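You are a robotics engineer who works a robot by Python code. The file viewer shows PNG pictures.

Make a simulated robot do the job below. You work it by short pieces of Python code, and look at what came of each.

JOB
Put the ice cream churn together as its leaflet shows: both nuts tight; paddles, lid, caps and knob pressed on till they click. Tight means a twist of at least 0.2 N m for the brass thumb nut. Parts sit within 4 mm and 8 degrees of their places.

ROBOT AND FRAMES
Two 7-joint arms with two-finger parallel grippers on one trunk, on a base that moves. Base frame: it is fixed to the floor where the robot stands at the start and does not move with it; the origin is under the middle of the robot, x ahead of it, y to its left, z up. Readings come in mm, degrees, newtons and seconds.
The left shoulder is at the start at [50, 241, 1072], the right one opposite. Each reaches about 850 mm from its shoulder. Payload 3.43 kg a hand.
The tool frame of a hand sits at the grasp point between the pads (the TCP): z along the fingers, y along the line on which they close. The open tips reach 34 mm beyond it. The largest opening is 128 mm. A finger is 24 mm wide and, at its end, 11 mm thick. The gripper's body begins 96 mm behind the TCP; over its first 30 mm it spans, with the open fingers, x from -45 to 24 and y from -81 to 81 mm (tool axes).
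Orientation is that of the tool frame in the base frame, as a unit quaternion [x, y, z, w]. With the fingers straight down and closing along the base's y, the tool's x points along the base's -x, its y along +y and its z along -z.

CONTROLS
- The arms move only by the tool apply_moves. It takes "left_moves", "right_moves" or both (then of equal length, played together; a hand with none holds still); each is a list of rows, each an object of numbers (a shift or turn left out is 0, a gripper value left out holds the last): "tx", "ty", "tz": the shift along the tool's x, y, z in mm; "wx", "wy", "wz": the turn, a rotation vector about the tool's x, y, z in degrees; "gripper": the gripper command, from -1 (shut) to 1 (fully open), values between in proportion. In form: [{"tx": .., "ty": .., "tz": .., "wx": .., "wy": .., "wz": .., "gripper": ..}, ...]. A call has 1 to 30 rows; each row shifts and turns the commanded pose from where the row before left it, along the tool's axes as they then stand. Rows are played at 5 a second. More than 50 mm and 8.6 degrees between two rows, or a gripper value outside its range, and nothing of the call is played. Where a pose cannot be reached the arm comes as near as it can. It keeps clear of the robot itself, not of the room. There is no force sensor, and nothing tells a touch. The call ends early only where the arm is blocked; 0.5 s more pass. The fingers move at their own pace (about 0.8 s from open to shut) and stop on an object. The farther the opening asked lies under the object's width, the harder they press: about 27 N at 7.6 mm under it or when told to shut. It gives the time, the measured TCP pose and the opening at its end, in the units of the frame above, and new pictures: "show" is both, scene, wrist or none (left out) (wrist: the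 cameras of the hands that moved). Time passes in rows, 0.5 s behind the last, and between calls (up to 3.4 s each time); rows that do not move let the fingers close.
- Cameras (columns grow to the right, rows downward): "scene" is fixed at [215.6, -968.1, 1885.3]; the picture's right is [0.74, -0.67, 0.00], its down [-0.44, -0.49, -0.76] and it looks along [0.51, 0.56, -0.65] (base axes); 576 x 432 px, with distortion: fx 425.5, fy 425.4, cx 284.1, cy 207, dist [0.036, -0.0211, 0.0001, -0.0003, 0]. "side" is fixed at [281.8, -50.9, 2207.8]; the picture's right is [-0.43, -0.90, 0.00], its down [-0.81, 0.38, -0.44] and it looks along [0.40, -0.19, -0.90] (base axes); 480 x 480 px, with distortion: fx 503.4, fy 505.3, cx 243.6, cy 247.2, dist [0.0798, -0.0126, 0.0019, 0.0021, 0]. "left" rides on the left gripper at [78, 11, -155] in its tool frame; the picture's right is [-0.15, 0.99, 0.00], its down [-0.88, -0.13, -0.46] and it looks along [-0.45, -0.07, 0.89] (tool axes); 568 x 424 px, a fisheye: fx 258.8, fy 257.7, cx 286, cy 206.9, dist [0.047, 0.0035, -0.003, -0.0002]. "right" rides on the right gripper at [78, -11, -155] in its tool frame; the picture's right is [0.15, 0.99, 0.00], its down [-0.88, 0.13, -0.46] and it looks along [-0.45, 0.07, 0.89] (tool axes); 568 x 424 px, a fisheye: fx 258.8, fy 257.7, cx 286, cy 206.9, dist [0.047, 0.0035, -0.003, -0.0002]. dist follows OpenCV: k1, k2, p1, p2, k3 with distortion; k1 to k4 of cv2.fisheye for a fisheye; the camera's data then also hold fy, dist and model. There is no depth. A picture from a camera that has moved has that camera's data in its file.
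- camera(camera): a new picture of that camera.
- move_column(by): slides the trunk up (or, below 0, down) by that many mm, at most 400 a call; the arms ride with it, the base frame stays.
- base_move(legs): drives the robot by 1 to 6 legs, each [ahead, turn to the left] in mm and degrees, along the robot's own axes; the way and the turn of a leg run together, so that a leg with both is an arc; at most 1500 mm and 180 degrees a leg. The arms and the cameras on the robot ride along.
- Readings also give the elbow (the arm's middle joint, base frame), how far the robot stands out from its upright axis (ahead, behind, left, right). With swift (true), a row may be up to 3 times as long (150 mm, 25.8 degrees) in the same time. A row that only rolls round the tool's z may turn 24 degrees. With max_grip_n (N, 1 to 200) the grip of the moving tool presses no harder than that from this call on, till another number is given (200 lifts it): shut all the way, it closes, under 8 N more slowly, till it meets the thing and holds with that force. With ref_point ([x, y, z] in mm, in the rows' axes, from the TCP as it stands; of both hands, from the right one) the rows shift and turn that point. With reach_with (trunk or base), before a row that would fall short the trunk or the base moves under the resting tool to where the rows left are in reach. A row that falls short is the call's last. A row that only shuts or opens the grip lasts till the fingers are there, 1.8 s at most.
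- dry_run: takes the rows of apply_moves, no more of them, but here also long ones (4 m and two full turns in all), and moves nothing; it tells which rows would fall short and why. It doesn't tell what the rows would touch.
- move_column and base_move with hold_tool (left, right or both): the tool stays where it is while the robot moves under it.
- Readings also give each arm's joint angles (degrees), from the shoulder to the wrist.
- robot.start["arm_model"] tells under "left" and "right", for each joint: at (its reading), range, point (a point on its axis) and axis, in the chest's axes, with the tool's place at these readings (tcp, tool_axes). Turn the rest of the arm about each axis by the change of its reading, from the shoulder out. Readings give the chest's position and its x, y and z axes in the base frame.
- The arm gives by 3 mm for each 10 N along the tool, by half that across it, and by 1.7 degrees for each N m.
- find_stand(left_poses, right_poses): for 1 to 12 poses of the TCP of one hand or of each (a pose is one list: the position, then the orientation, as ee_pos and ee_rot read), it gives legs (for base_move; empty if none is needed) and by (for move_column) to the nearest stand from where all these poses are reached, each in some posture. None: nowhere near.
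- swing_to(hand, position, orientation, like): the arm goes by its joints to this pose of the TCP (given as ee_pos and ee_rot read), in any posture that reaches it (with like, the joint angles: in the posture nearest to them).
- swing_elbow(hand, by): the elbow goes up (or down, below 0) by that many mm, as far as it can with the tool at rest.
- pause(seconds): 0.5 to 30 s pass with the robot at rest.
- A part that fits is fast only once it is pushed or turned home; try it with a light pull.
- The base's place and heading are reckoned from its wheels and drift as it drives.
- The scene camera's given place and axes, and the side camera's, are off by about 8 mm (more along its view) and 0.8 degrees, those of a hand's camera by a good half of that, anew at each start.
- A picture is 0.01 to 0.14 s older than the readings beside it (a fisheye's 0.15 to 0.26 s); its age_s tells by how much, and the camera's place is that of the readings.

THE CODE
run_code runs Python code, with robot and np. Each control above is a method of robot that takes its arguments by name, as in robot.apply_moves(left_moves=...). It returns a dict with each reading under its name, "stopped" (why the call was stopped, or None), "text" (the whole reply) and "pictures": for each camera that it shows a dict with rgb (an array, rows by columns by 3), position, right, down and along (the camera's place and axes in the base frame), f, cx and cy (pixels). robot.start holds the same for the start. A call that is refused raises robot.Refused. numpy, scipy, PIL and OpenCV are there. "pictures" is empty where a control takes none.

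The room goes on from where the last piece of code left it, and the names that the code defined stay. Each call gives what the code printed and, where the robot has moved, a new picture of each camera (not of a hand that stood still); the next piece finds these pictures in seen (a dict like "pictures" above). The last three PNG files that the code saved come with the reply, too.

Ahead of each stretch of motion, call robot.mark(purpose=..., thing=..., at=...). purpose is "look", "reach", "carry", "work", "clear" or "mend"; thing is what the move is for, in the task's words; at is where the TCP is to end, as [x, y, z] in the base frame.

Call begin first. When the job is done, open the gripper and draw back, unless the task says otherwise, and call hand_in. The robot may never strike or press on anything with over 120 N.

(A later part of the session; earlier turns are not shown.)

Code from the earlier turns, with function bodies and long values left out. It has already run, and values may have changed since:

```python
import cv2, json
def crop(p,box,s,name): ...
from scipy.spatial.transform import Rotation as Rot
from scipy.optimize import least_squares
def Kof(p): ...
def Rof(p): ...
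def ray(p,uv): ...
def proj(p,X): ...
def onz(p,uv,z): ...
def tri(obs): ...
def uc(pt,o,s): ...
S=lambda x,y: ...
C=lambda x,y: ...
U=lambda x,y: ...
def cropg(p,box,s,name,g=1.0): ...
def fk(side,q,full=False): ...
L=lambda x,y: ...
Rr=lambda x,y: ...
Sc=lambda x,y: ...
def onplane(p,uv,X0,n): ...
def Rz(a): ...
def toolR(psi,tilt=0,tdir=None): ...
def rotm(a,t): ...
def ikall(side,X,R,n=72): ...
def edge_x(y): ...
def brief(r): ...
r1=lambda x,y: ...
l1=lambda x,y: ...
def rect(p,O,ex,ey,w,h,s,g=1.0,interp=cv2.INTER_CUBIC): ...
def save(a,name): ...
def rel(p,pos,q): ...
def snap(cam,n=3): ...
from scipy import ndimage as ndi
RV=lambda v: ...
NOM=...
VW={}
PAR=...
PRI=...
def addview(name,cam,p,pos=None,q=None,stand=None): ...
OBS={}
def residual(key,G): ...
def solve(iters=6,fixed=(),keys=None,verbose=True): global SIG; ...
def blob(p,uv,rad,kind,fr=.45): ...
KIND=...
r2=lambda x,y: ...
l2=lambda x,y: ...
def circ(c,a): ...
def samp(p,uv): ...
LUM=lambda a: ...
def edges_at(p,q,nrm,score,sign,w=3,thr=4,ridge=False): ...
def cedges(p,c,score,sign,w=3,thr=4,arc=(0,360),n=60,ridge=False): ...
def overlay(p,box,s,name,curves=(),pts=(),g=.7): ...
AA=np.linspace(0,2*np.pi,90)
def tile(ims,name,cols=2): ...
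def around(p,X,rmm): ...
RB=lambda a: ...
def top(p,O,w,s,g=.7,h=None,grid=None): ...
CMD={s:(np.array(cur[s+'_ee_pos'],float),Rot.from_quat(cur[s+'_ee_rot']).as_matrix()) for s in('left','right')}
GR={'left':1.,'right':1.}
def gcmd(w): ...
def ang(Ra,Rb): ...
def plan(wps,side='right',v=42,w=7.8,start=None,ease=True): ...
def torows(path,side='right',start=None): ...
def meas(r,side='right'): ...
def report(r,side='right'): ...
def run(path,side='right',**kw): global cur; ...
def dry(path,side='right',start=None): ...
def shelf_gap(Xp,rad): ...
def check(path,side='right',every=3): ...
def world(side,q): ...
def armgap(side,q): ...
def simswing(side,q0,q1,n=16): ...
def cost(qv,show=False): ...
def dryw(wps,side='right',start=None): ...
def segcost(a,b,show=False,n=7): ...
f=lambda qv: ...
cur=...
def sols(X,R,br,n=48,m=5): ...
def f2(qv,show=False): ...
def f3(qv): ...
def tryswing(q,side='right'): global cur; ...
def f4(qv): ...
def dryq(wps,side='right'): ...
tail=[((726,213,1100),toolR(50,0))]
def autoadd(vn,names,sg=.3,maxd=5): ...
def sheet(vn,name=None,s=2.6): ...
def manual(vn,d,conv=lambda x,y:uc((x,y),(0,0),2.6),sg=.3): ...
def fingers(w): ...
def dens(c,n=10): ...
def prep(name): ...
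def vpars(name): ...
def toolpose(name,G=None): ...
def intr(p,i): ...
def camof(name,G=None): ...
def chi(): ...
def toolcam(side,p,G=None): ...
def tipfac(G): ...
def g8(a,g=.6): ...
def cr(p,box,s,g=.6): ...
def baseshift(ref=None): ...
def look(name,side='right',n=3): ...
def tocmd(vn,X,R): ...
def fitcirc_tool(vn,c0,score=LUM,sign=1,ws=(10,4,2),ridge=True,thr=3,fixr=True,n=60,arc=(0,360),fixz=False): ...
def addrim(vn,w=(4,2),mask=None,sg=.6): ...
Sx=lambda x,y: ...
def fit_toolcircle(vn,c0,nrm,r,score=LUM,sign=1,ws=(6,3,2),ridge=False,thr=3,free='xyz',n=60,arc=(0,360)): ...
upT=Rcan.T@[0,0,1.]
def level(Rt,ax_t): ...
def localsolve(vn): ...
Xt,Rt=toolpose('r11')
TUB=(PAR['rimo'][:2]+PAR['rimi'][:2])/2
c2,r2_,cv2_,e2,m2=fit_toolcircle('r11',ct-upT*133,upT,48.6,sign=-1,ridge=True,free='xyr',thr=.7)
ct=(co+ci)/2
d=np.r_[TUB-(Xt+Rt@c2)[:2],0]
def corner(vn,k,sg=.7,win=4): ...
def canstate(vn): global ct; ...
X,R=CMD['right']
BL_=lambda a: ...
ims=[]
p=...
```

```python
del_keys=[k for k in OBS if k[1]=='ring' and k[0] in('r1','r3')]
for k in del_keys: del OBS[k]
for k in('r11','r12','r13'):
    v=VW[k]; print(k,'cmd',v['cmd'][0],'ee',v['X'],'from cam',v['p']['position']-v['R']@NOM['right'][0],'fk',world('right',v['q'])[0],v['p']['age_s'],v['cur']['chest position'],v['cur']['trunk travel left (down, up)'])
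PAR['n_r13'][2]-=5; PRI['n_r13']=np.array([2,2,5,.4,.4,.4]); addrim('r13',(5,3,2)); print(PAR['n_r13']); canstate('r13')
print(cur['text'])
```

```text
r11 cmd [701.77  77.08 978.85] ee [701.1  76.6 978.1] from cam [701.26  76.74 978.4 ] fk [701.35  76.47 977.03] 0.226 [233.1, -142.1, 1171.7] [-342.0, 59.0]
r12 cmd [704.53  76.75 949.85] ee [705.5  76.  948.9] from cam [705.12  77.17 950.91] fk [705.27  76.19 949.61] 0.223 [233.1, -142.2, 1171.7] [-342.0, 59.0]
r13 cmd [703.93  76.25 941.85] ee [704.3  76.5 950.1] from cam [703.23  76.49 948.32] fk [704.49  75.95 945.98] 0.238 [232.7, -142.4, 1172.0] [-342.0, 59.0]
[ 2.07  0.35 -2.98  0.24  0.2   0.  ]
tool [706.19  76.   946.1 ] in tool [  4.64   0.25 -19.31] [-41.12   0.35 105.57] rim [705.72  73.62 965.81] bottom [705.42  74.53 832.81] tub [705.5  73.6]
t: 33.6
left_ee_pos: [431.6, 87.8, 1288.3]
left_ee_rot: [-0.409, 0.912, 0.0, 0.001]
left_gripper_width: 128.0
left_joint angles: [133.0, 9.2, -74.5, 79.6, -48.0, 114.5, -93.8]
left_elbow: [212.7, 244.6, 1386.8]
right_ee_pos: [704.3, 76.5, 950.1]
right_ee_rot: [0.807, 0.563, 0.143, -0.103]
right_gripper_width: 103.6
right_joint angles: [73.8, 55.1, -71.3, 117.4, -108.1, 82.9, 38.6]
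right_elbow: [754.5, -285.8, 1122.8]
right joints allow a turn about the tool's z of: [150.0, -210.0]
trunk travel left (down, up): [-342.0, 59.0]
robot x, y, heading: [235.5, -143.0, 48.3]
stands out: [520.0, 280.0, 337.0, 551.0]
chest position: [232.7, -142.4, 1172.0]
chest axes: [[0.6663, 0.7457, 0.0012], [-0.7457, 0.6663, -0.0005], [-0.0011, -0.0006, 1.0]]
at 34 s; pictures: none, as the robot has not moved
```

```python
def fused(v):
    side=v['cam']; Xf=world(side,v['q'])[0]; return .5*Xf+.25*v['X0']+.25*(v['p']['position']-v['R']@NOM[side][0])
for k,v in VW.items():
    if v['cam']=='right' and v['stand'] is None:
        v.setdefault('X0',v['X'].copy()); Xn=fused(v); PAR['n_'+k][:3]-=Xn-v['X']; v['X']=Xn
def look(name,side='right',n=3,like=None):
    p=snap(side,n); v=addview(name,side,p,cur[side+'_ee_pos'],cur[side+'_ee_rot']); v['q']=np.array(cur[side+'_joint angles']); v['w']=cur[side+'_gripper_width']; v['cur']={k:x for k,x in cur.items() if k!='pictures'}
    v['cmd']=(CMD[side][0].copy(),CMD[side][1].copy()); v['X0']=v['X'].copy(); v['X']=fused(v)
    PRI['n_'+name]=np.array([1.5,1.5,1.5,.3,.3,.3])
    if like: PAR['n_'+name]=PAR['n_'+like].copy()
    return camof(name)
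def report(r,side='right'):
    X,R=meas(r,side); Xf=world(side,np.array(r[side+'_joint angles']))[0]
    print(f"t {r['t']} stop {r['stopped']} pos {X} err {X-CMD[side][0]} fkerr {Xf-CMD[side][0]} rerr {Rot.from_matrix(R@CMD[side][1].T).as_rotvec(degrees=True)} open {r[side+'_gripper_width']} q {r[side+'_joint angles']} elbow {r[side+'_elbow']} chestz {r['chest position'][2]}")
PRI['n_r13']=np.array([1.5,1.5,1.5,.3,.3,.3]); solve(3,verbose=False)
def rrect(cx,cy,z,a,b,rc,yaw,n=12):
    """rounded rectangle: half sizes a (along heading yaw), b"""
    pts=[]
    for k,(sx,sy) in enumerate([(1,1),(-1,1),(-1,-1),(1,-1)]):
        t=np.radians(90*k+np.linspace(0,90,4)); pts+=list(np.c_[sx*(a-rc)+rc*np.cos(t),sy*(b-rc)+rc*np.sin(t)])
    pts=np.array(pts+[pts[0]]); s=np.r_[0,np.cumsum(np.linalg.norm(np.diff(pts,axis=0),axis=1))]; u=np.linspace(0,s[-1],4*n+1)
    pts=np.c_[np.interp(u,s,pts[:,0]),np.interp(u,s,pts[:,1]),np.zeros(len(u))]
    return pts@Rz(yaw).T+[cx,cy,z]
def curvefit(fn,x0,views,score,sign,ws=(2,1.5),thr=4,ridge=False,prior=None,fs=.4,ok=None):
    """fn(x)-> list of closed/open polylines; fits x so that their projections lie on image edges (sign: gradient toward the right-hand normal in 3D-ccw sense)"""
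    x=np.array(x0,float); ps=[camof(v) if isinstance(v,str) else v for v in views]
    for w in ws:
        data=[]
        for p in ps:
            for i,cv in enumerate(fn(x)):
                q=proj(p,cv); t=np.gradient(q,axis=0); nr=np.c_[-t[:,1],t[:,0]]; nr/=np.linalg.norm(nr,axis=1)[:,None]+1e-9
                e,k=edges_at(p,q,nr,score,sign,w,thr,ridge)
                if ok: k&=ok(p,cv,q)
                data.append((p,i,k,e,nr))
        def res(y):
            c=fn(y); r=[((proj(p,c[i])-e)*nr).sum(1)[k] for p,i,k,e,nr in data]
            return np.concatenate(r+([(y-x0)/np.array(prior)*.4] if prior is not None else []))
        o=least_squares(res,x,loss='cauchy',f_scale=fs); x=o.x
    return x,data,np.median(np.abs(o.fun))
TUB=(PAR['rimo'][:2]+PAR['rimi'][:2])/2
def pockets(x): return [rrect(*(TUB+x[0]*np.array([np.cos(np.radians(x[4]+90*k)),np.sin(np.radians(x[4]+90*k))])),x[3],x[1],x[2],7,x[4]+90*k) for k in range(4)]
def intub(p,cv,q):
    X=onz(p,q,992); return np.linalg.norm(X[:,:2]-TUB,axis=1)<104
pk,data,m=curvefit(pockets,[78,15,32,854,36.7],['side','r2','l2','r1','r3'],BL_,1,ws=(2,1.5,1.2),ridge=True,thr=3,ok=intub); print('pockets',pk,m,TUB,PAR['studL'],PAR['studR'])
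ims=[]
for vn in('side','r2','l2','r3'):
    p=camof(vn); b,r=around(p,PAR['ring'][:3],120); ims.append(overlay(p,b,300/r,None,pockets(pk),[]))
tile(ims,'a.png')
tile([top(camof(v),[735,-230,973],170,4,grid=10) for v in('r4','r2','r3','r5')],'b.png')
for k in('iceNL','iceNR','iceFL','iceFR'): print(k,PAR[k])
```

```text
pockets [ 75.47  14.05  30.96 857.16  36.91] 0.18149568965247004 [704.68  73.61] [ 724.89  211.39 1012.06] [ 685.17  -63.69 1013.93]
iceNL [ 697.84 -186.02  979.35]
iceNR [ 694.02 -270.85  979.16]
iceFL [ 772.94 -189.45  978.65]
iceFR [ 769.26 -274.47  978.35]
at 34 s; pictures: a.png, b.png
```

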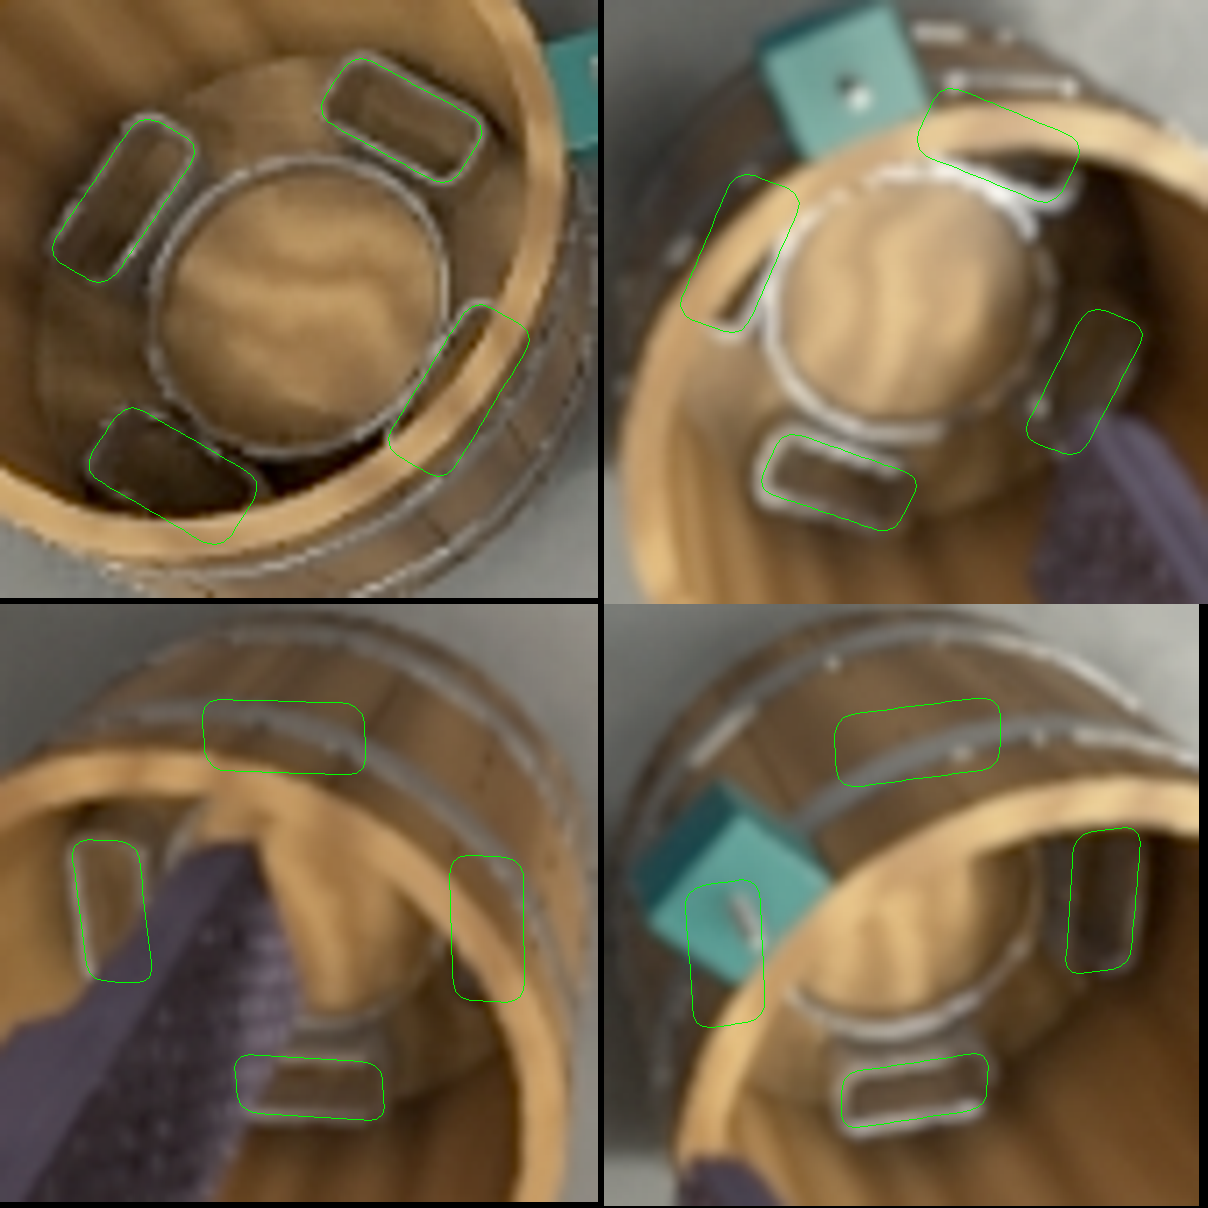

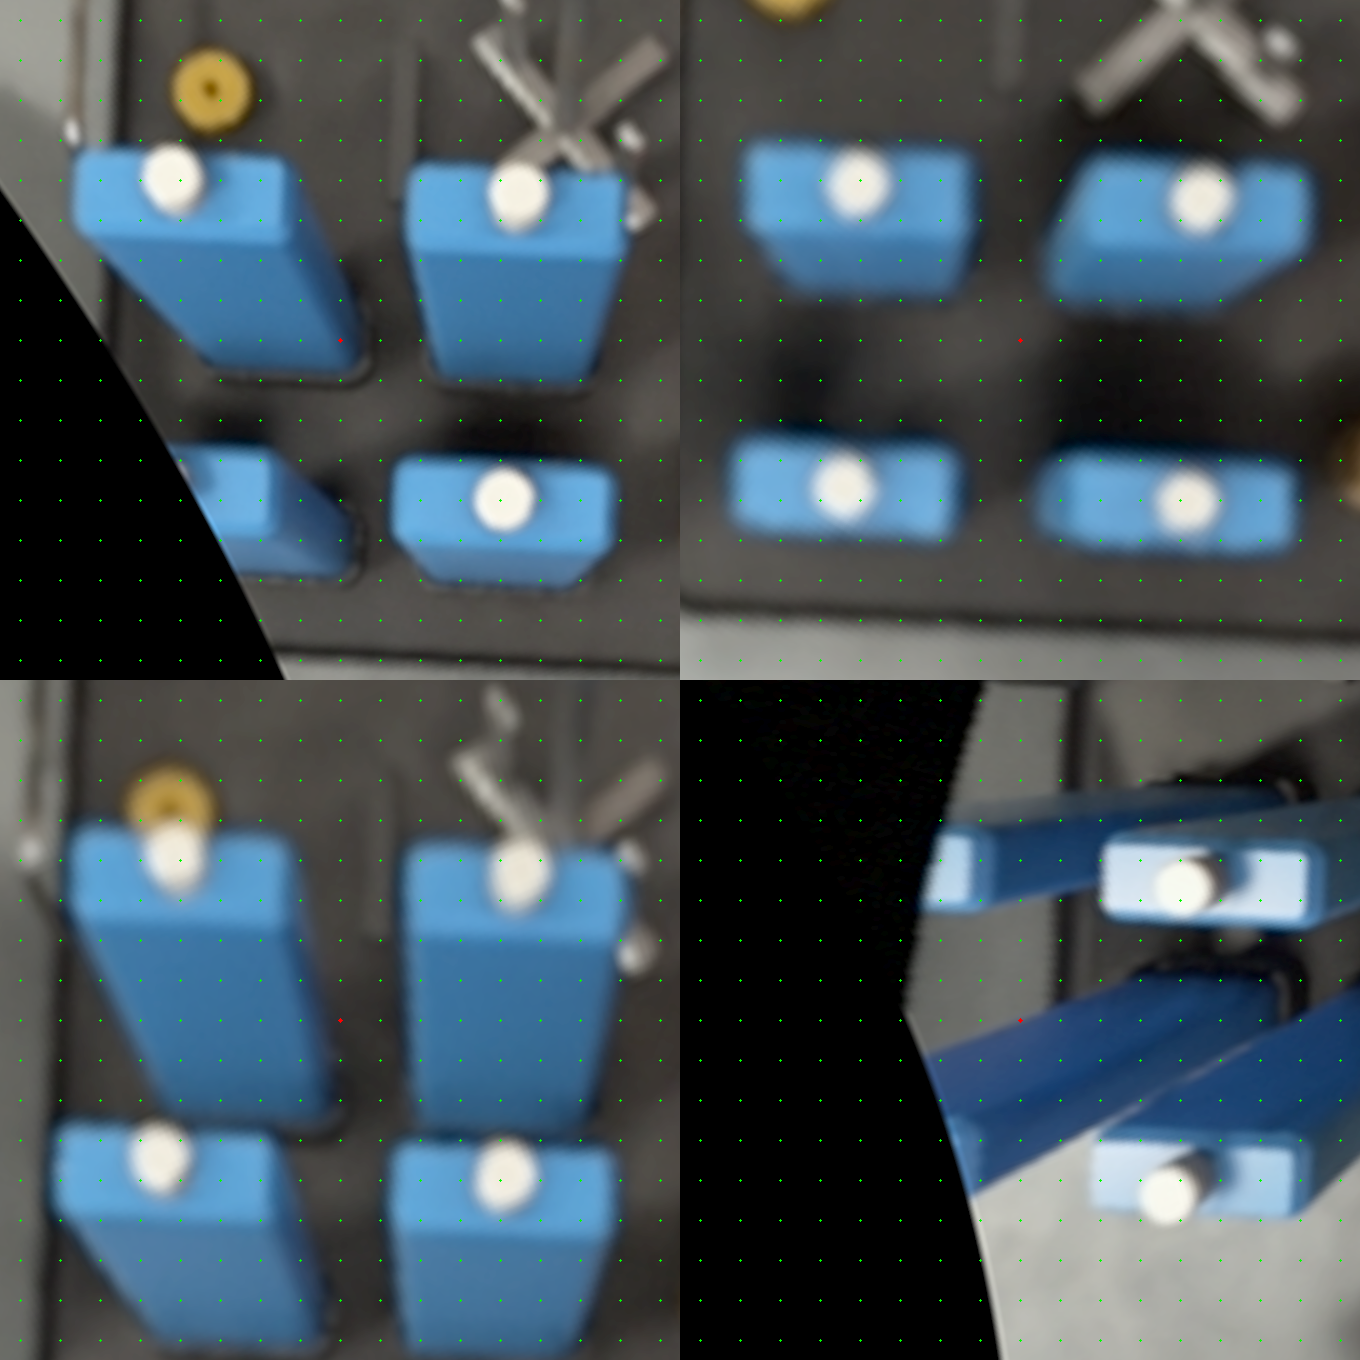

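```python
def hd(a): return np.array([np.cos(np.radians(a)),np.sin(np.radians(a)),0])
def pocket(k): return np.r_[TUB,0]+75.5*hd(36.8+90*k)
Z=lambda z:np.array([0,0,float(z)])
def xy(p,z): return np.array([p[0],p[1],float(z)])
def cyc(name,k,psi,psi0=-2.7):
    c=PAR[name]; pk_=pocket(k)
    return [(xy(c,1035),toolR(psi0)),(xy(c,983),toolR(psi0)),(xy(c,1020),toolR(psi0)),(xy((c[:2]+[690,-110])/2,1175),toolR((psi0+psi)/2)),(xy(pk_,1175),toolR(psi)),(xy(pk_,990),toolR(psi)),(xy(pk_,1065),toolR(psi))]
X,R=CMD['right']; up=[(X+Z(110),R)]
print(dryq(up+cyc('iceNL',0,36.8)))
print(dryq(up+cyc('iceNL',0,36.8)+cyc('iceNR',1,-53.2)))
print(dryq(up+cyc('iceNL',0,36.8)[1::1]+cyc('iceNR',1,-53.2)[1:]+tail))
for X_,R_ in cyc('iceNL',0,36.8)+cyc('iceNR',1,-53.2):
    o=[]
    for br in 'AB':
        s=sols(X_,R_,br,72,0); b=max(s,key=lambda x:x[1]) if s else None; o.append((np.round(b[0]).tolist(),round(b[1])) if b else None)
    print(np.round(X_),o)
```

```text
every row is in reach
right hand would fall short: row 13, 14, 15 (row 13: joint 2 at its end (1 is at the shoulder); short by 48.0 mm and 3.0 degrees; another posture of the arm reaches the last pose; with reach_with the robot looks for a place from which the rows are in reach)
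right hand would fall short: row 11, 12, 13, 14 (row 11: joint 2 at its end (1 is at the shoulder); short by 50.0 mm and 4.0 degrees; another posture of the arm reaches the last pose; with reach_with the robot looks for a place from which the rows are in reach)
[ 698. -186. 1035.] [([16.0, 133.0, -15.0, 133.0, -55.0, 67.0, 74.0], 11), ([162.0, -17.0, 136.0, 133.0, 33.0, 50.0, -12.0], 6)]
[ 698. -186.  983.] [([7.0, 135.0, -19.0, 136.0, -60.0, 55.0, 76.0], 8), ([153.0, -14.0, 137.0, 136.0, 46.0, 42.0, -23.0], 8)]
[ 698. -186. 1020.] [([13.0, 136.0, -17.0, 134.0, -54.0, 61.0, 73.0], 10), ([162.0, -13.0, 139.0, 134.0, 31.0, 45.0, -9.0], 8)]
[ 694. -148. 1175.] [([10.0, 129.0, 17.0, 115.0, -44.0, 95.0, 61.0], 18), ([166.0, 69.0, -129.0, 115.0, -54.0, 111.0, 75.0], 4)]
[ 765.  119. 1175.] [None, ([132.0, 22.0, -126.0, 58.0, -49.0, 97.0, 38.0], 18)]
[765. 119. 990.] [None, ([110.0, 33.0, -113.0, 77.0, -71.0, 83.0, 51.0], 32)]
[ 765.  119. 1065.] [None, ([120.0, 30.0, -118.0, 73.0, -62.0, 88.0, 47.0], 27)]
[ 694. -271. 1035.] [([38.0, 139.0, -39.0, 136.0, -57.0, 71.0, 60.0], 8), ([155.0, -14.0, 115.0, 136.0, 37.0, 52.0, -36.0], 8)]
[ 694. -271.  983.] [([29.0, 139.0, -45.0, 139.0, -63.0, 57.0, 61.0], 5), ([80.0, -15.0, 71.0, 139.0, 84.0, 108.0, -73.0], 5)]
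[ 694. -271. 1020.] [([37.0, 138.0, -42.0, 137.0, -59.0, 68.0, 61.0], 7), ([87.0, -14.0, 67.0, 137.0, 75.0, 107.0, -73.0], 7)]
[ 692. -190. 1175.] [([23.0, 130.0, 4.0, 118.0, -43.0, 96.0, 100.0], 17), None]
[ 659.  134. 1175.] [None, ([136.0, 19.0, -121.0, 74.0, -46.0, 93.0, 145.0], 22)]
[659. 134. 990.] [None, ([122.0, 24.0, -126.0, 91.0, -60.0, 71.0, 154.0], 18)]
[ 659.  134. 1065.] [None, ([129.0, 23.0, -124.0, 87.0, -53.0, 79.0, 151.0], 21)]
at 34 s; pictures: scene, side
```

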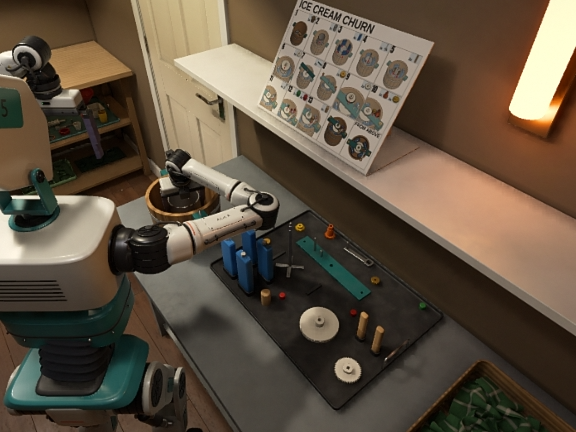

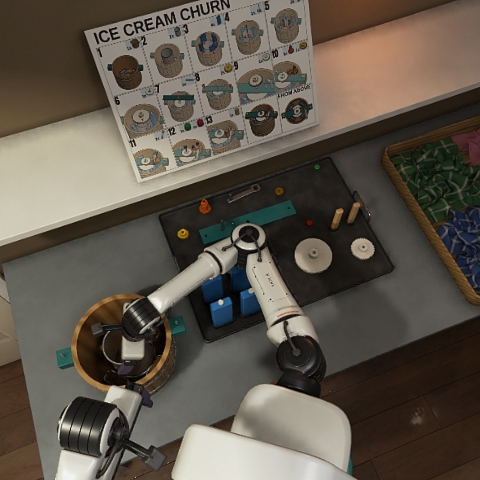

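```python
def cyc(name,k,psi,psi0=-2.7):
    c=PAR[name]; pk_=pocket(k)
    return [(xy(c,1035),toolR(psi0)),(xy(c,983),toolR(psi0)),(xy(c,1018),toolR(psi0)),(np.array([735,-150,1040.]),toolR(psi0*.7+.3*psi)),(np.array([735,-120,1172.]),toolR(psi0*.3+.7*psi)),(xy(pk_,1172),toolR(psi)),(xy(pk_,990),toolR(psi)),(xy(pk_,1065),toolR(psi))]
for nm in('iceNL','iceNR','iceFL','iceFR'):
    for k,psi in((0,36.8),(1,-53.2),(2,36.8),(3,-53.2)):
        print(nm,k,dryq(up+[((720,-100,1065),toolR(20))]+cyc(nm,k,psi))[:150])
```

```text
iceNL 0 every row is in reach
iceNL 1 every row is in reach
iceNL 2 every row is in reach
iceNL 3 every row is in reach
iceNR 0 every row is in reach
iceNR 1 every row is in reach
iceNR 2 every row is in reach
iceNR 3 every row is in reach
iceFL 0 every row is in reach
iceFL 1 every row is in reach
iceFL 2 every row is in reach
iceFL 3 every row is in reach
iceFR 0 every row is in reach
iceFR 1 every row is in reach
iceFR 2 every row is in reach
iceFR 3 every row is in reach
at 34 s; pictures: scene, side
```

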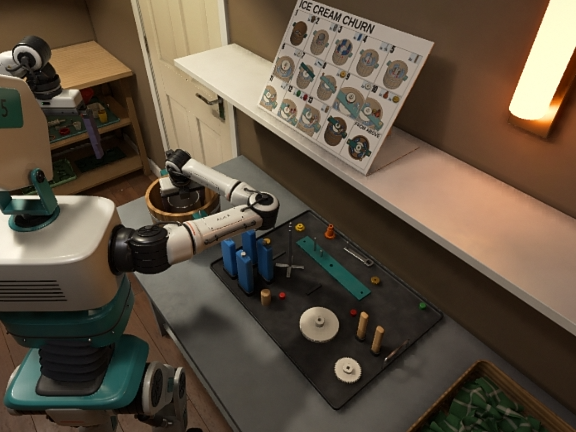

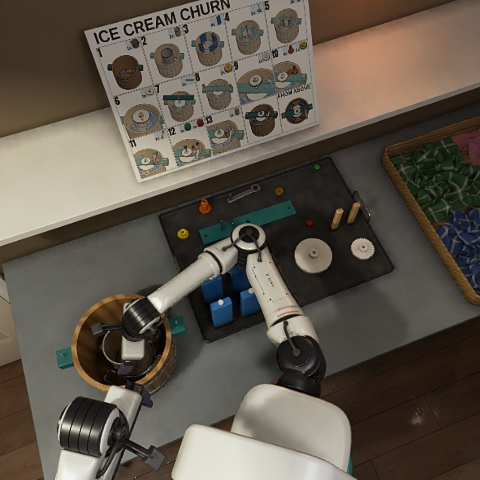

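```python
robot.mark(purpose='clear',thing='can',at=[705,70,1070])
X,R=CMD['right']
path=[(X+Z(3),R,gcmd(118)),(X+Z(4),R,gcmd(118))]; GR['right']=gcmd(118)
path+=plan([(X+Z(75),R,118),(np.array([706,55,1075.]),toolR(58,14),110)],start=path[-1][:2]); run(path); p=look('r14'); addrim('r14',(6,3,2))
PAR['canrim3']=np.r_[TUB,966,51.1]
co,e1,m=fitcirc_tool('r14',np.r_[TUB,966,52.8],sign=-1,ridge=False,ws=(3,1.5),thr=5); ci,e2,m=fitcirc_tool('r14',np.r_[TUB,966,49.6],sign=1,ridge=False,ws=(3,1.5),thr=5); print(co,ci,PAR['n_r14'])
overlay(camof('r14'),(100,0,470,300),4,'a.png',pockets(pk)+[circ(co,AA)],[e1])
```

```text
t 35.6 stop None pos [ 706.2   55.5 1075.9] err [0.2 0.5 0.9] fkerr [1.22 0.83 2.47] rerr [-0.01  0.1  -0.42] open 109.7 q [93.1, 50.2, -67.9, 110.3, -90.5, 103.2, 49.6] elbow [757.7, -256.8, 1190.0] chestz 1168.9
[703.95  74.31 965.99  52.8 ] [704.    73.8  961.73  49.6 ] [ 0.87  0.66 -1.54  0.08 -0.02 -0.01]
at 36 s; pictures: scene, right, side, a.png
```

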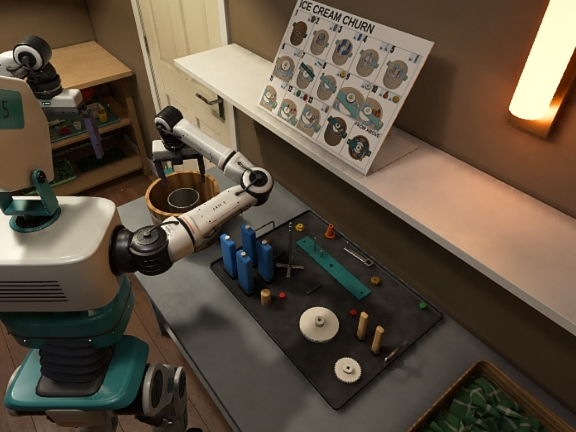

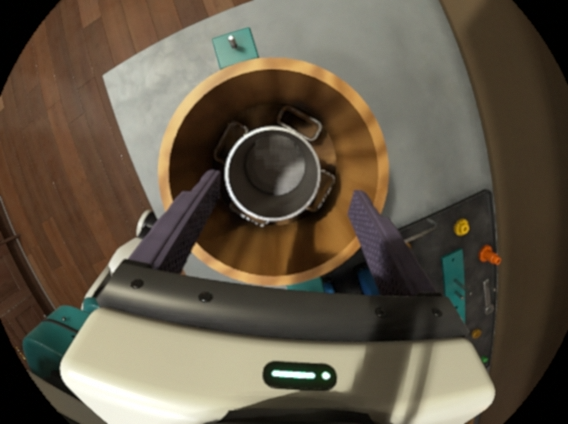

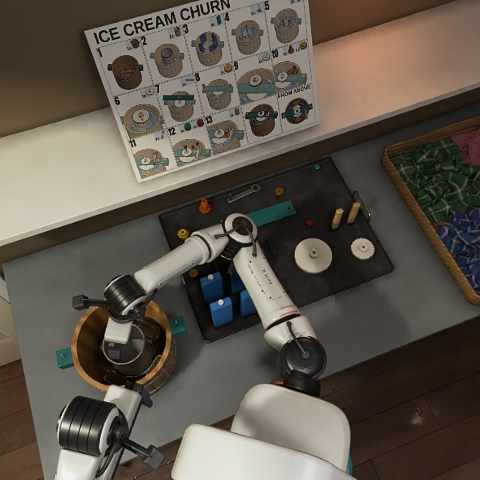

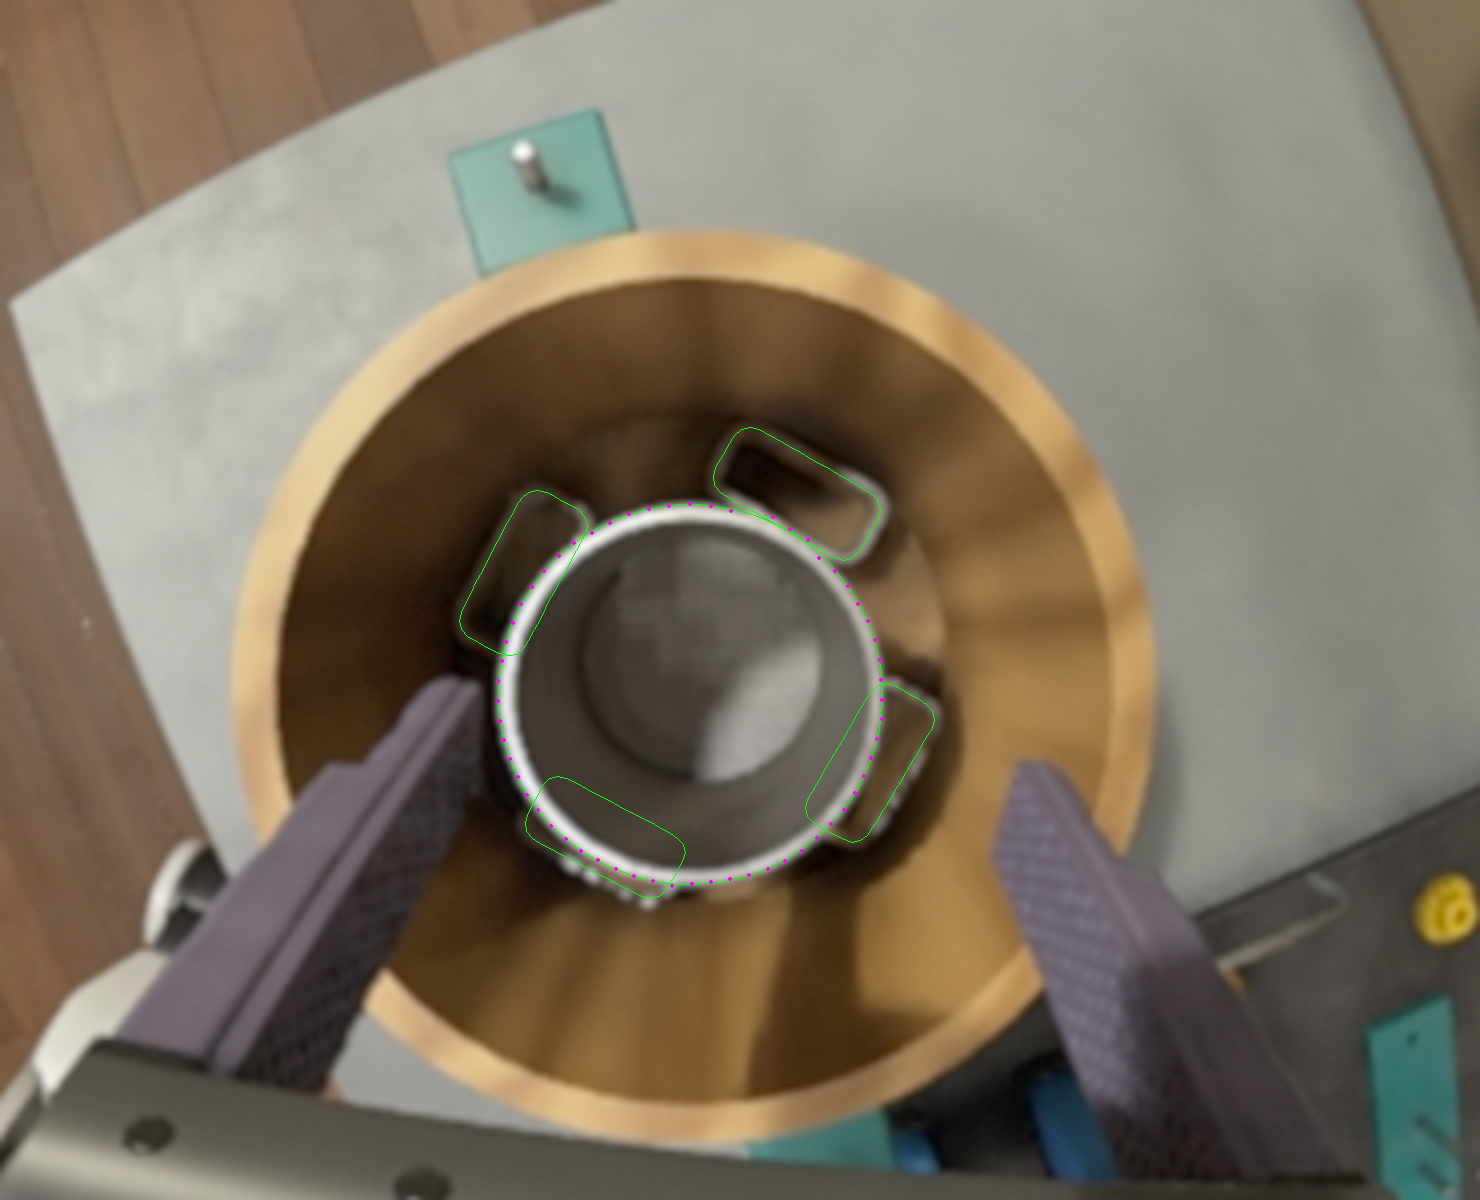

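```python
print(cur['trunk travel left (down, up)'],cur['chest position'])
c4=lambda x,y:np.array(uc((x,y),(100,0),4))
OBS[('r14','studL')]=(c4(524,152),.7); OBS[('r14','tabc')]=(c4(9,302),.7); autoadd('r14',['yellow','bh_L'])
solve(3,verbose=False); TUB=(PAR['rimo'][:2]+PAR['rimi'][:2])/2
def lugs(x):  # yaw, half width, outer distance, z
    out=[]
    for s in(0,180):
        u=hd(x[0]+s); v=hd(x[0]+s+90); O=np.r_[TUB,x[3]]
        out+=[np.linspace(O+u*125-v*x[1],O+u*(x[2]-4)-v*x[1],8),np.linspace(O+u*x[2]-v*(x[1]-4),O+u*x[2]+v*(x[1]-4),8),np.linspace(O+u*(x[2]-4)+v*x[1],O+u*125+v*x[1],8)]
    return out
GRs=lambda a:a[...,1]-.7*a[...,0]
lg,data,m=curvefit(lugs,[81.8,20,158,992],['r14','r10','r2','r1','r11'],GRs,0,ws=(3,1.5),thr=4,prior=[2,5,5,2]); print(lg,m)
pk,data,m=curvefit(pockets,pk,['side','r2','l2','r14','r11','r12'],BL_,1,ws=(1.5,1.2),ridge=True,thr=2,ok=lambda p,cv,q:intub(p,cv,q)&((np.linalg.norm(onz(p,q,966 if p['position'][2]>1200 else 998)[:,:2]-TUB,axis=1)>55)|(p['position'][2]>1400))); print('pockets',pk,m,TUB,PAR['studL'],PAR['studR'],PAR['rimo'],PAR['rimi'])
tile([overlay(camof('r14'),(190,10,350,230),4,None,pockets(pk)+lugs(lg)),overlay(camof('r2'),(290,115,400,260),6,None,pockets(pk)+lugs(lg))],'a.png')
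```

```text
[-342.0, 59.0] [233.8, -142.4, 1168.9]
[ 81.88  18.92 154.63 992.81] 0.350052287011122
pockets [ 75.54  14.14  31.   857.59  36.87] 0.20784336461011568 [704.43  73.46] [ 724.41  211.3  1012.51] [ 684.99  -63.81 1014.02] [704.37  73.38 993.44 120.42] [704.49  73.55 994.17 107.47]
at 36 s; pictures: a.png
```

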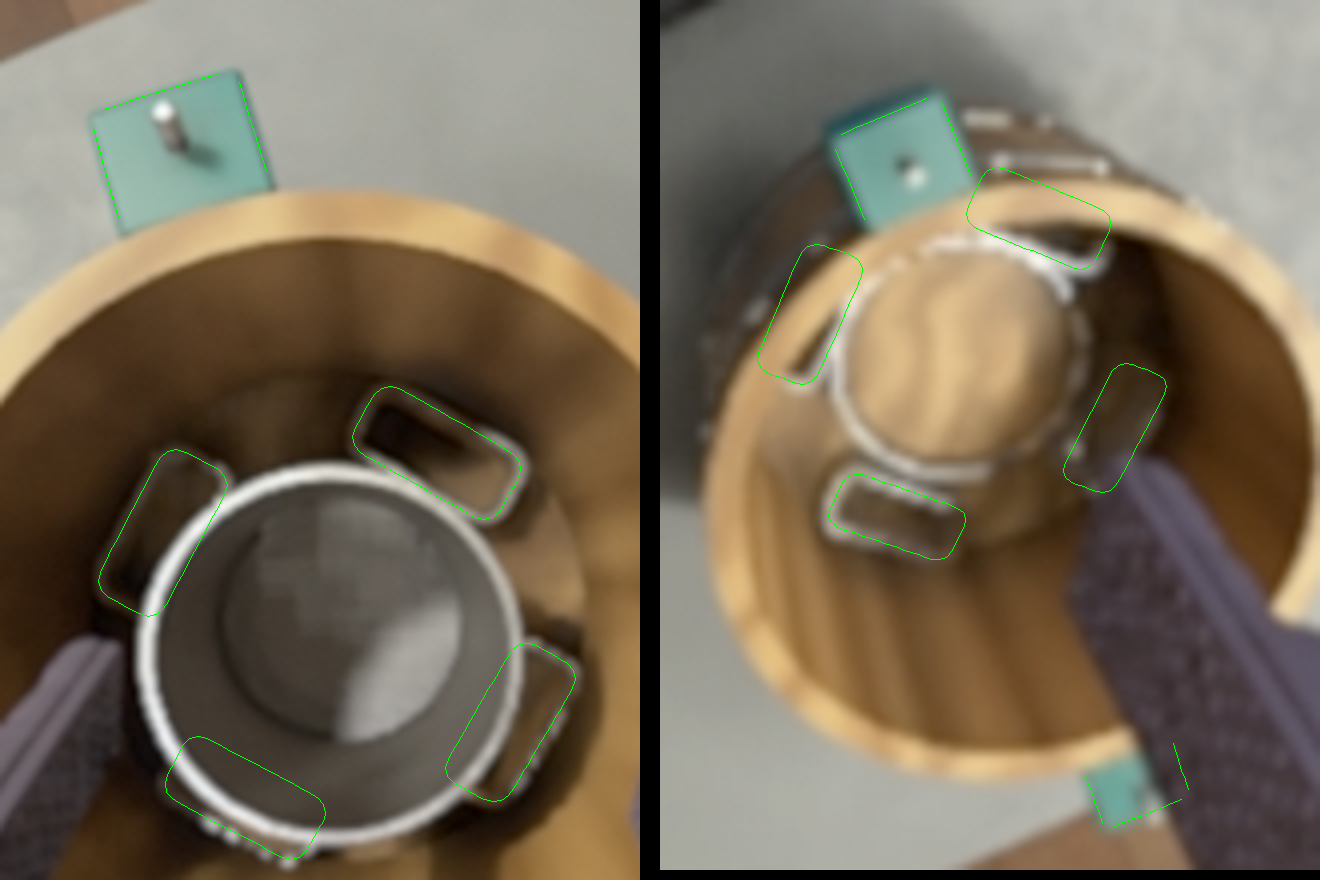

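```python
def est_cmd(X,R,side='right'):
    """command for a wanted true pose, from the kinematic error model in the present posture branch"""
    return np.array(X,float),R
def packmodel(x): # cx,cy,ztop,yaw,a,b
    return [rrect(x[0],x[1],x[2],x[4],x[5],3,x[3],n=14)]
def packfit(vn,name):
    p=camof(vn); c=PAR[name]; rad=8*p['f']/np.linalg.norm(c-p['position'])
    uv=proj(p,c); 
    for _ in range(2): uv=blob(p,uv,rad,'white')
    X=onz(p,uv,c[2]); return X,uv
robot.mark(purpose='reach',thing='ice pack',at=[698,-186,984])
c=PAR['iceNL']; path=plan([((716,-85,1068),toolR(20,4),85),(xy(c,1035),toolR(-2.7),72)]); dry(path); run(path); p=look('r15')
overlay(p,(0,0,568,300),2.6,'a.png',[rrect(*PAR[k][:2],974,11,27.5,3,-2.7) for k in('iceNL','iceNR','iceFL','iceFR')],[proj(p,PAR[k]) for k in KIND])
```

```text
9 rows; every row is in reach
t 38.3 stop None pos [ 696.5 -185.6 1034.6] err [-1.21  0.49 -0.4 ] fkerr [ 0.54  1.06 -1.64] rerr [ 0.01  0.34 -0.28] open 76.6 q [92.5, 93.0, -69.7, 132.5, -73.9, 106.7, 93.0] elbow [677.8, -468.9, 1178.6] chestz 1172.2
at 38 s; pictures: scene, right, side, a.png
```

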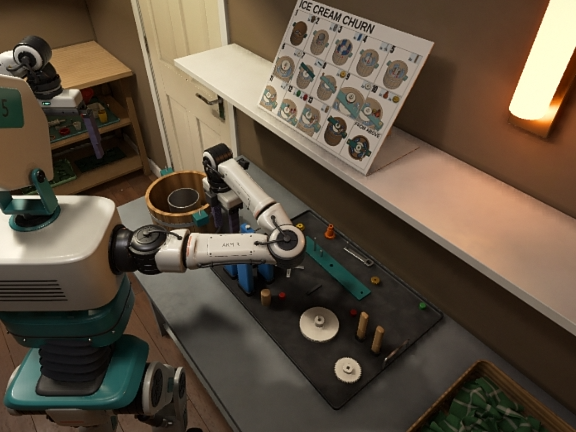

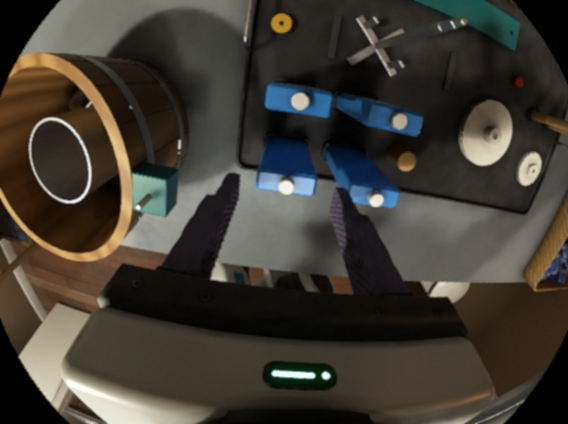

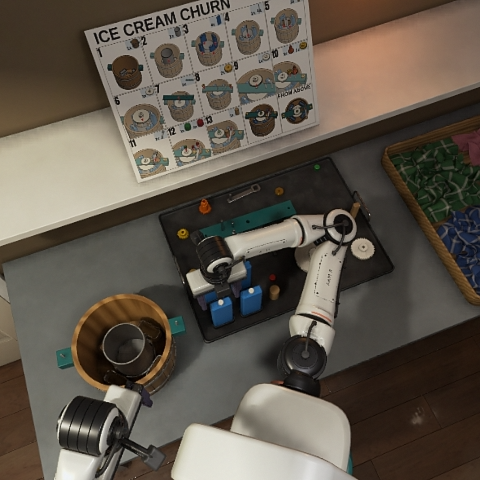

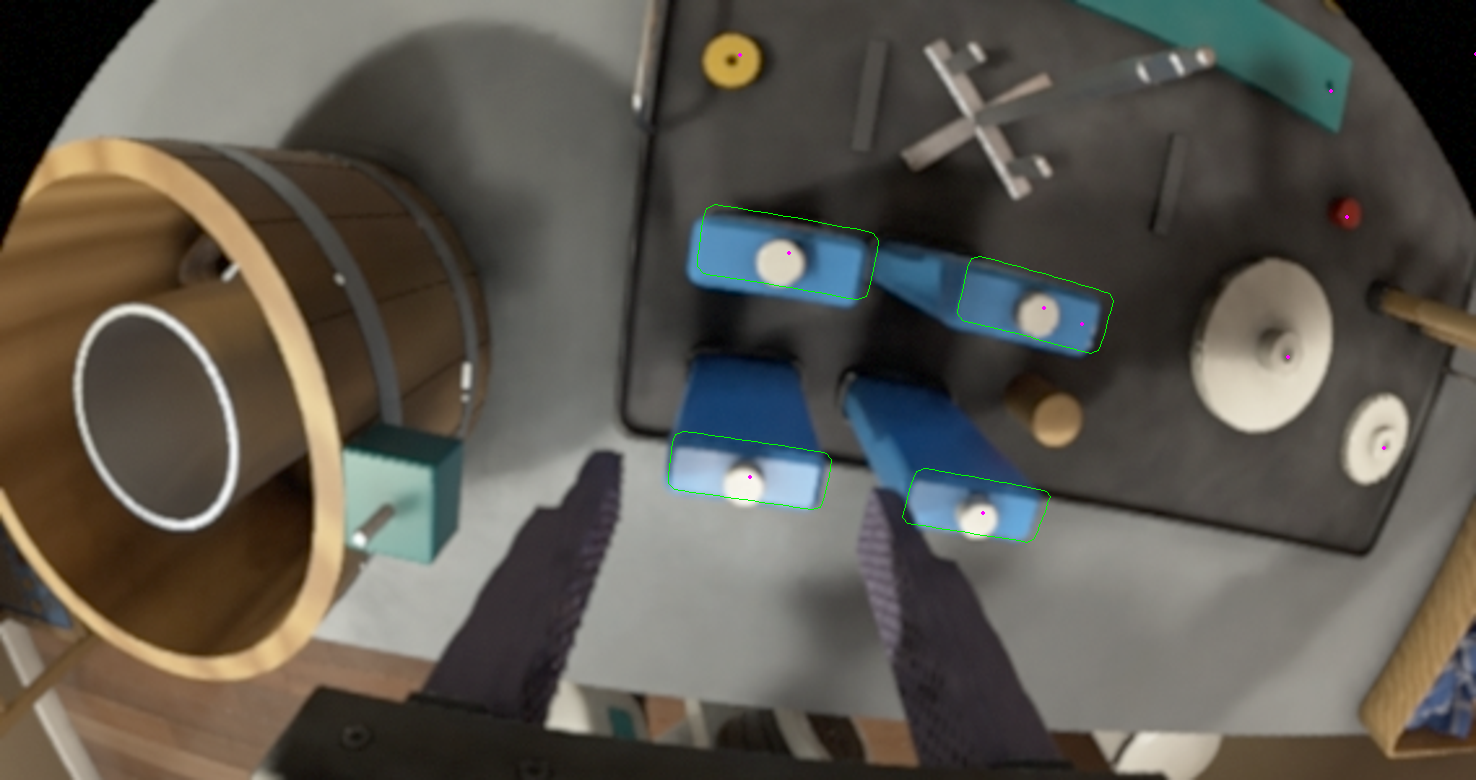

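```python
print(autoadd('r15',['iceNL','iceNR','iceFL','iceFR','nutL','red1','lid','gear','bh_R'],maxd=8)); localsolve('r15'); addrim('r15',(3,2)); OBS[('r15','studR')]=(Sx(361,538),.7)
solve(3); print(PAR['n_r15'],toolpose('r15')[0],VW['r15']['cmd'][0])
for k in('iceNL','iceNR','iceFL','iceFR'): print(k,PAR[k])
BLU=lambda a:a[...,2]-a[...,0]*.6
x,data,m=curvefit(packmodel,[*PAR['iceFL'][:2],974,-2.7,11,27.5],['r15'],BLU,0,ws=(3,1.5),thr=4,prior=[3,3,.01,3,3,3]); print(x,m)
p=camof('r15'); overlay(p,(240,60,440,220),7,'a.png',packmodel(x)+[rrect(*PAR[k][:2],974,x[4],x[5],3,-2.7) for k in('iceNL','iceNR','iceFR')],[proj(p,PAR[k]) for k in KIND])
```

```text
['iceNL', 'iceNR', 'iceFL', 'iceFR', 'nutL', 'red1', 'lid', 'gear', 'bh_R']
c_side [-4.18 -4.26 -0.72 -0.02  0.39  0.67] +- [2.81 2.93 2.75 0.12 0.12 0.19]
c_scene [13.79 -8.86  0.44 -0.27  0.26  0.42] +- [3.62 2.6  2.87 0.11 0.12 0.2 ]
he_right [ 8.35 -0.92 -2.46  0.13 -0.36  0.21] +- [0.55 0.69 0.9  0.15 0.14 0.22]
st1 [-1.38 -1.9  -0.59] +- [1.45 1.77 0.2 ]
he_left [ 1.6  -0.75 -0.95 -0.06  0.01 -0.12] +- [2.71 2.54 2.66 0.4  0.38 0.4 ]
st0 [-4.47 -4.05  0.43] +- [3.57 3.79 0.37]
rms px 0.2727600745204972 worst [(('r15', 'lid'), 1.72), (('scene', 'tabc2'), 1.11), (('l2', 'tabc'), 1.01), (('r3', 'tabc2'), 0.89), (('r3', 'rimi'), 0.76), (('l2', 'studL'), 0.68), (('r6', 'nutR'), 0.64), (('scene6', 'canrim2'), 0.58)]
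[ 2.83 -1.76 -1.05  0.1   0.12 -0.54] [ 700.08 -186.06 1031.93] [ 697.71 -186.09 1035.  ]
iceNL [ 697.3  -186.16  979.92]
iceNR [ 693.39 -271.    980.08]
iceFL [ 772.43 -189.61  979.14]
iceFR [ 768.37 -274.66  979.97]
[ 772.89 -188.69  974.     -2.38   10.92   26.45] 0.14000301844878466
at 38 s; pictures: a.png
```

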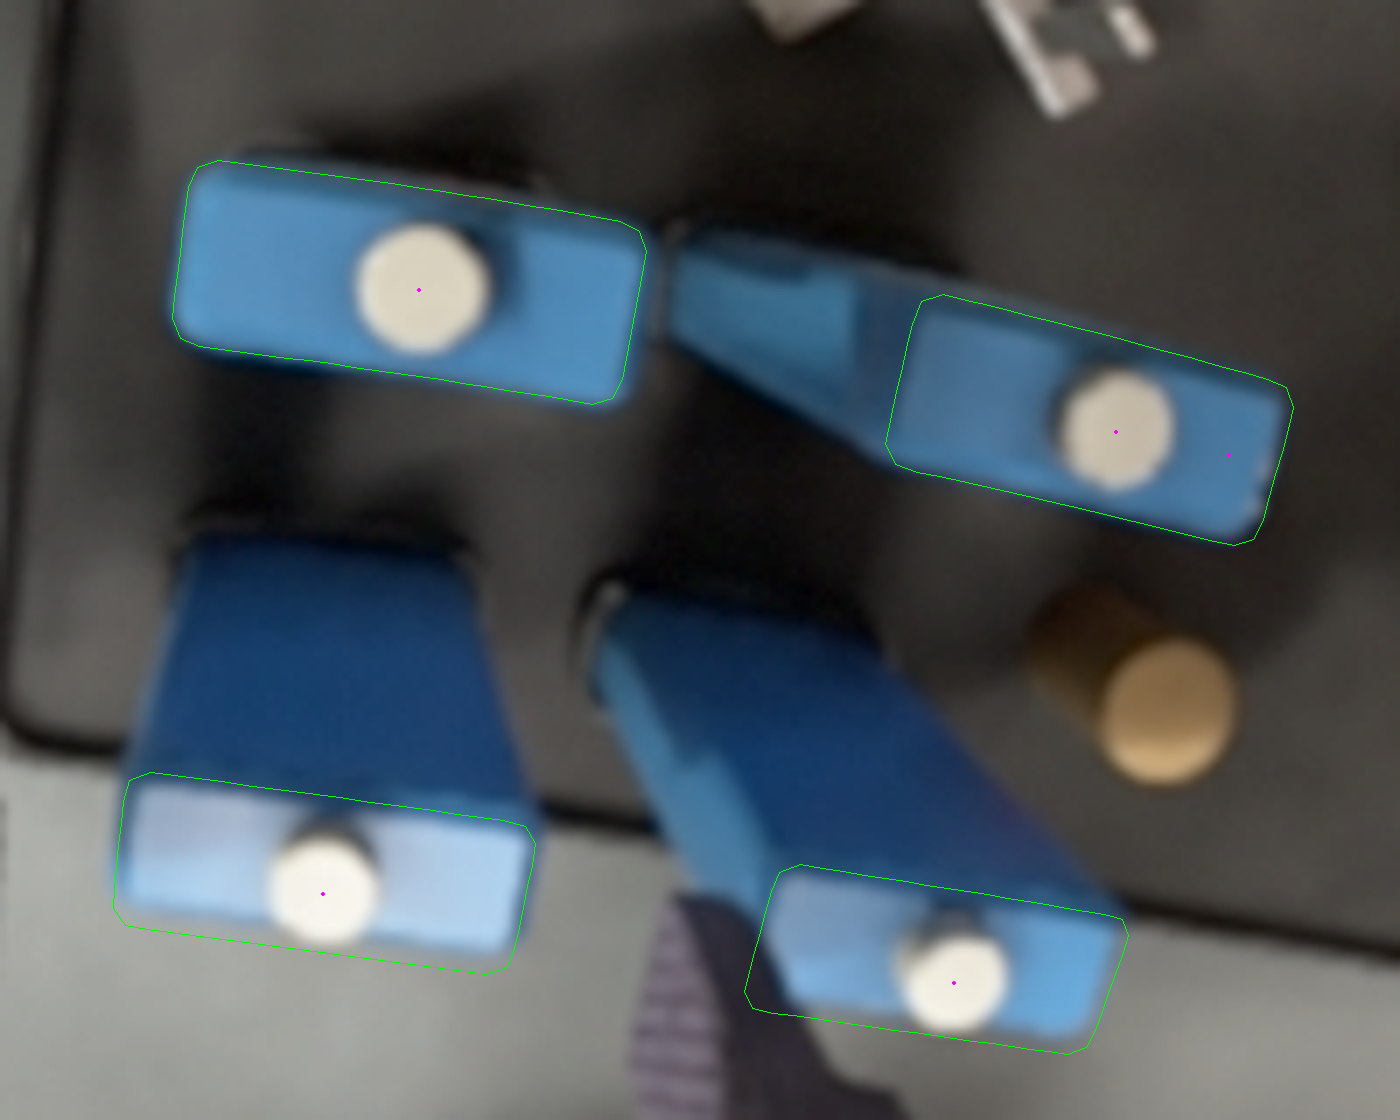

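```python
del OBS[('r15','lid')]
def grasp(vn,X,R,wopen,v=30,close=-1.,**kw):
    Xc,Rc=tocmd(vn,X,R); X0,R0=CMD['right']
    path=plan([(np.r_[Xc[:2],X0[2]-(X0[2]-Xc[2])*.3],Rc,wopen),(Xc,Rc,wopen)],v=v)
    return run(path+[(Xc,Rc,gcmd(wopen)),(Xc,Rc,close)],**kw)
grasp('r15',xy(PAR['iceNL'],982),toolR(-2.5),72); p=look('r16',like='r15')
print(autoadd('r16',['iceFL','iceFR','nutL','red1','gear'],maxd=8)); localsolve('r16'); addrim('r16',(4,2)); print(PAR['n_r16'],toolpose('r16')[0]); sheet('r16','a.png')
```

```text
t 40.7 stop None pos [ 693.5 -187.1  985.3] err [-1.43 -0.91  0.23] fkerr [-0.27 -0.71  1.9 ] rerr [0.17 0.04 0.07] open 55.6 q [87.5, 96.6, -75.2, 136.4, -80.9, 97.9, 91.3] elbow [667.1, -484.3, 1175.2] chestz 1168.5
['iceFL', 'iceFR', 'nutL', 'red1', 'gear']
[ 3.29 -1.17 -3.19  0.08  0.09 -0.59] [ 697.  -187.7  982. ]
at 41 s; pictures: scene, right, side, a.png
```

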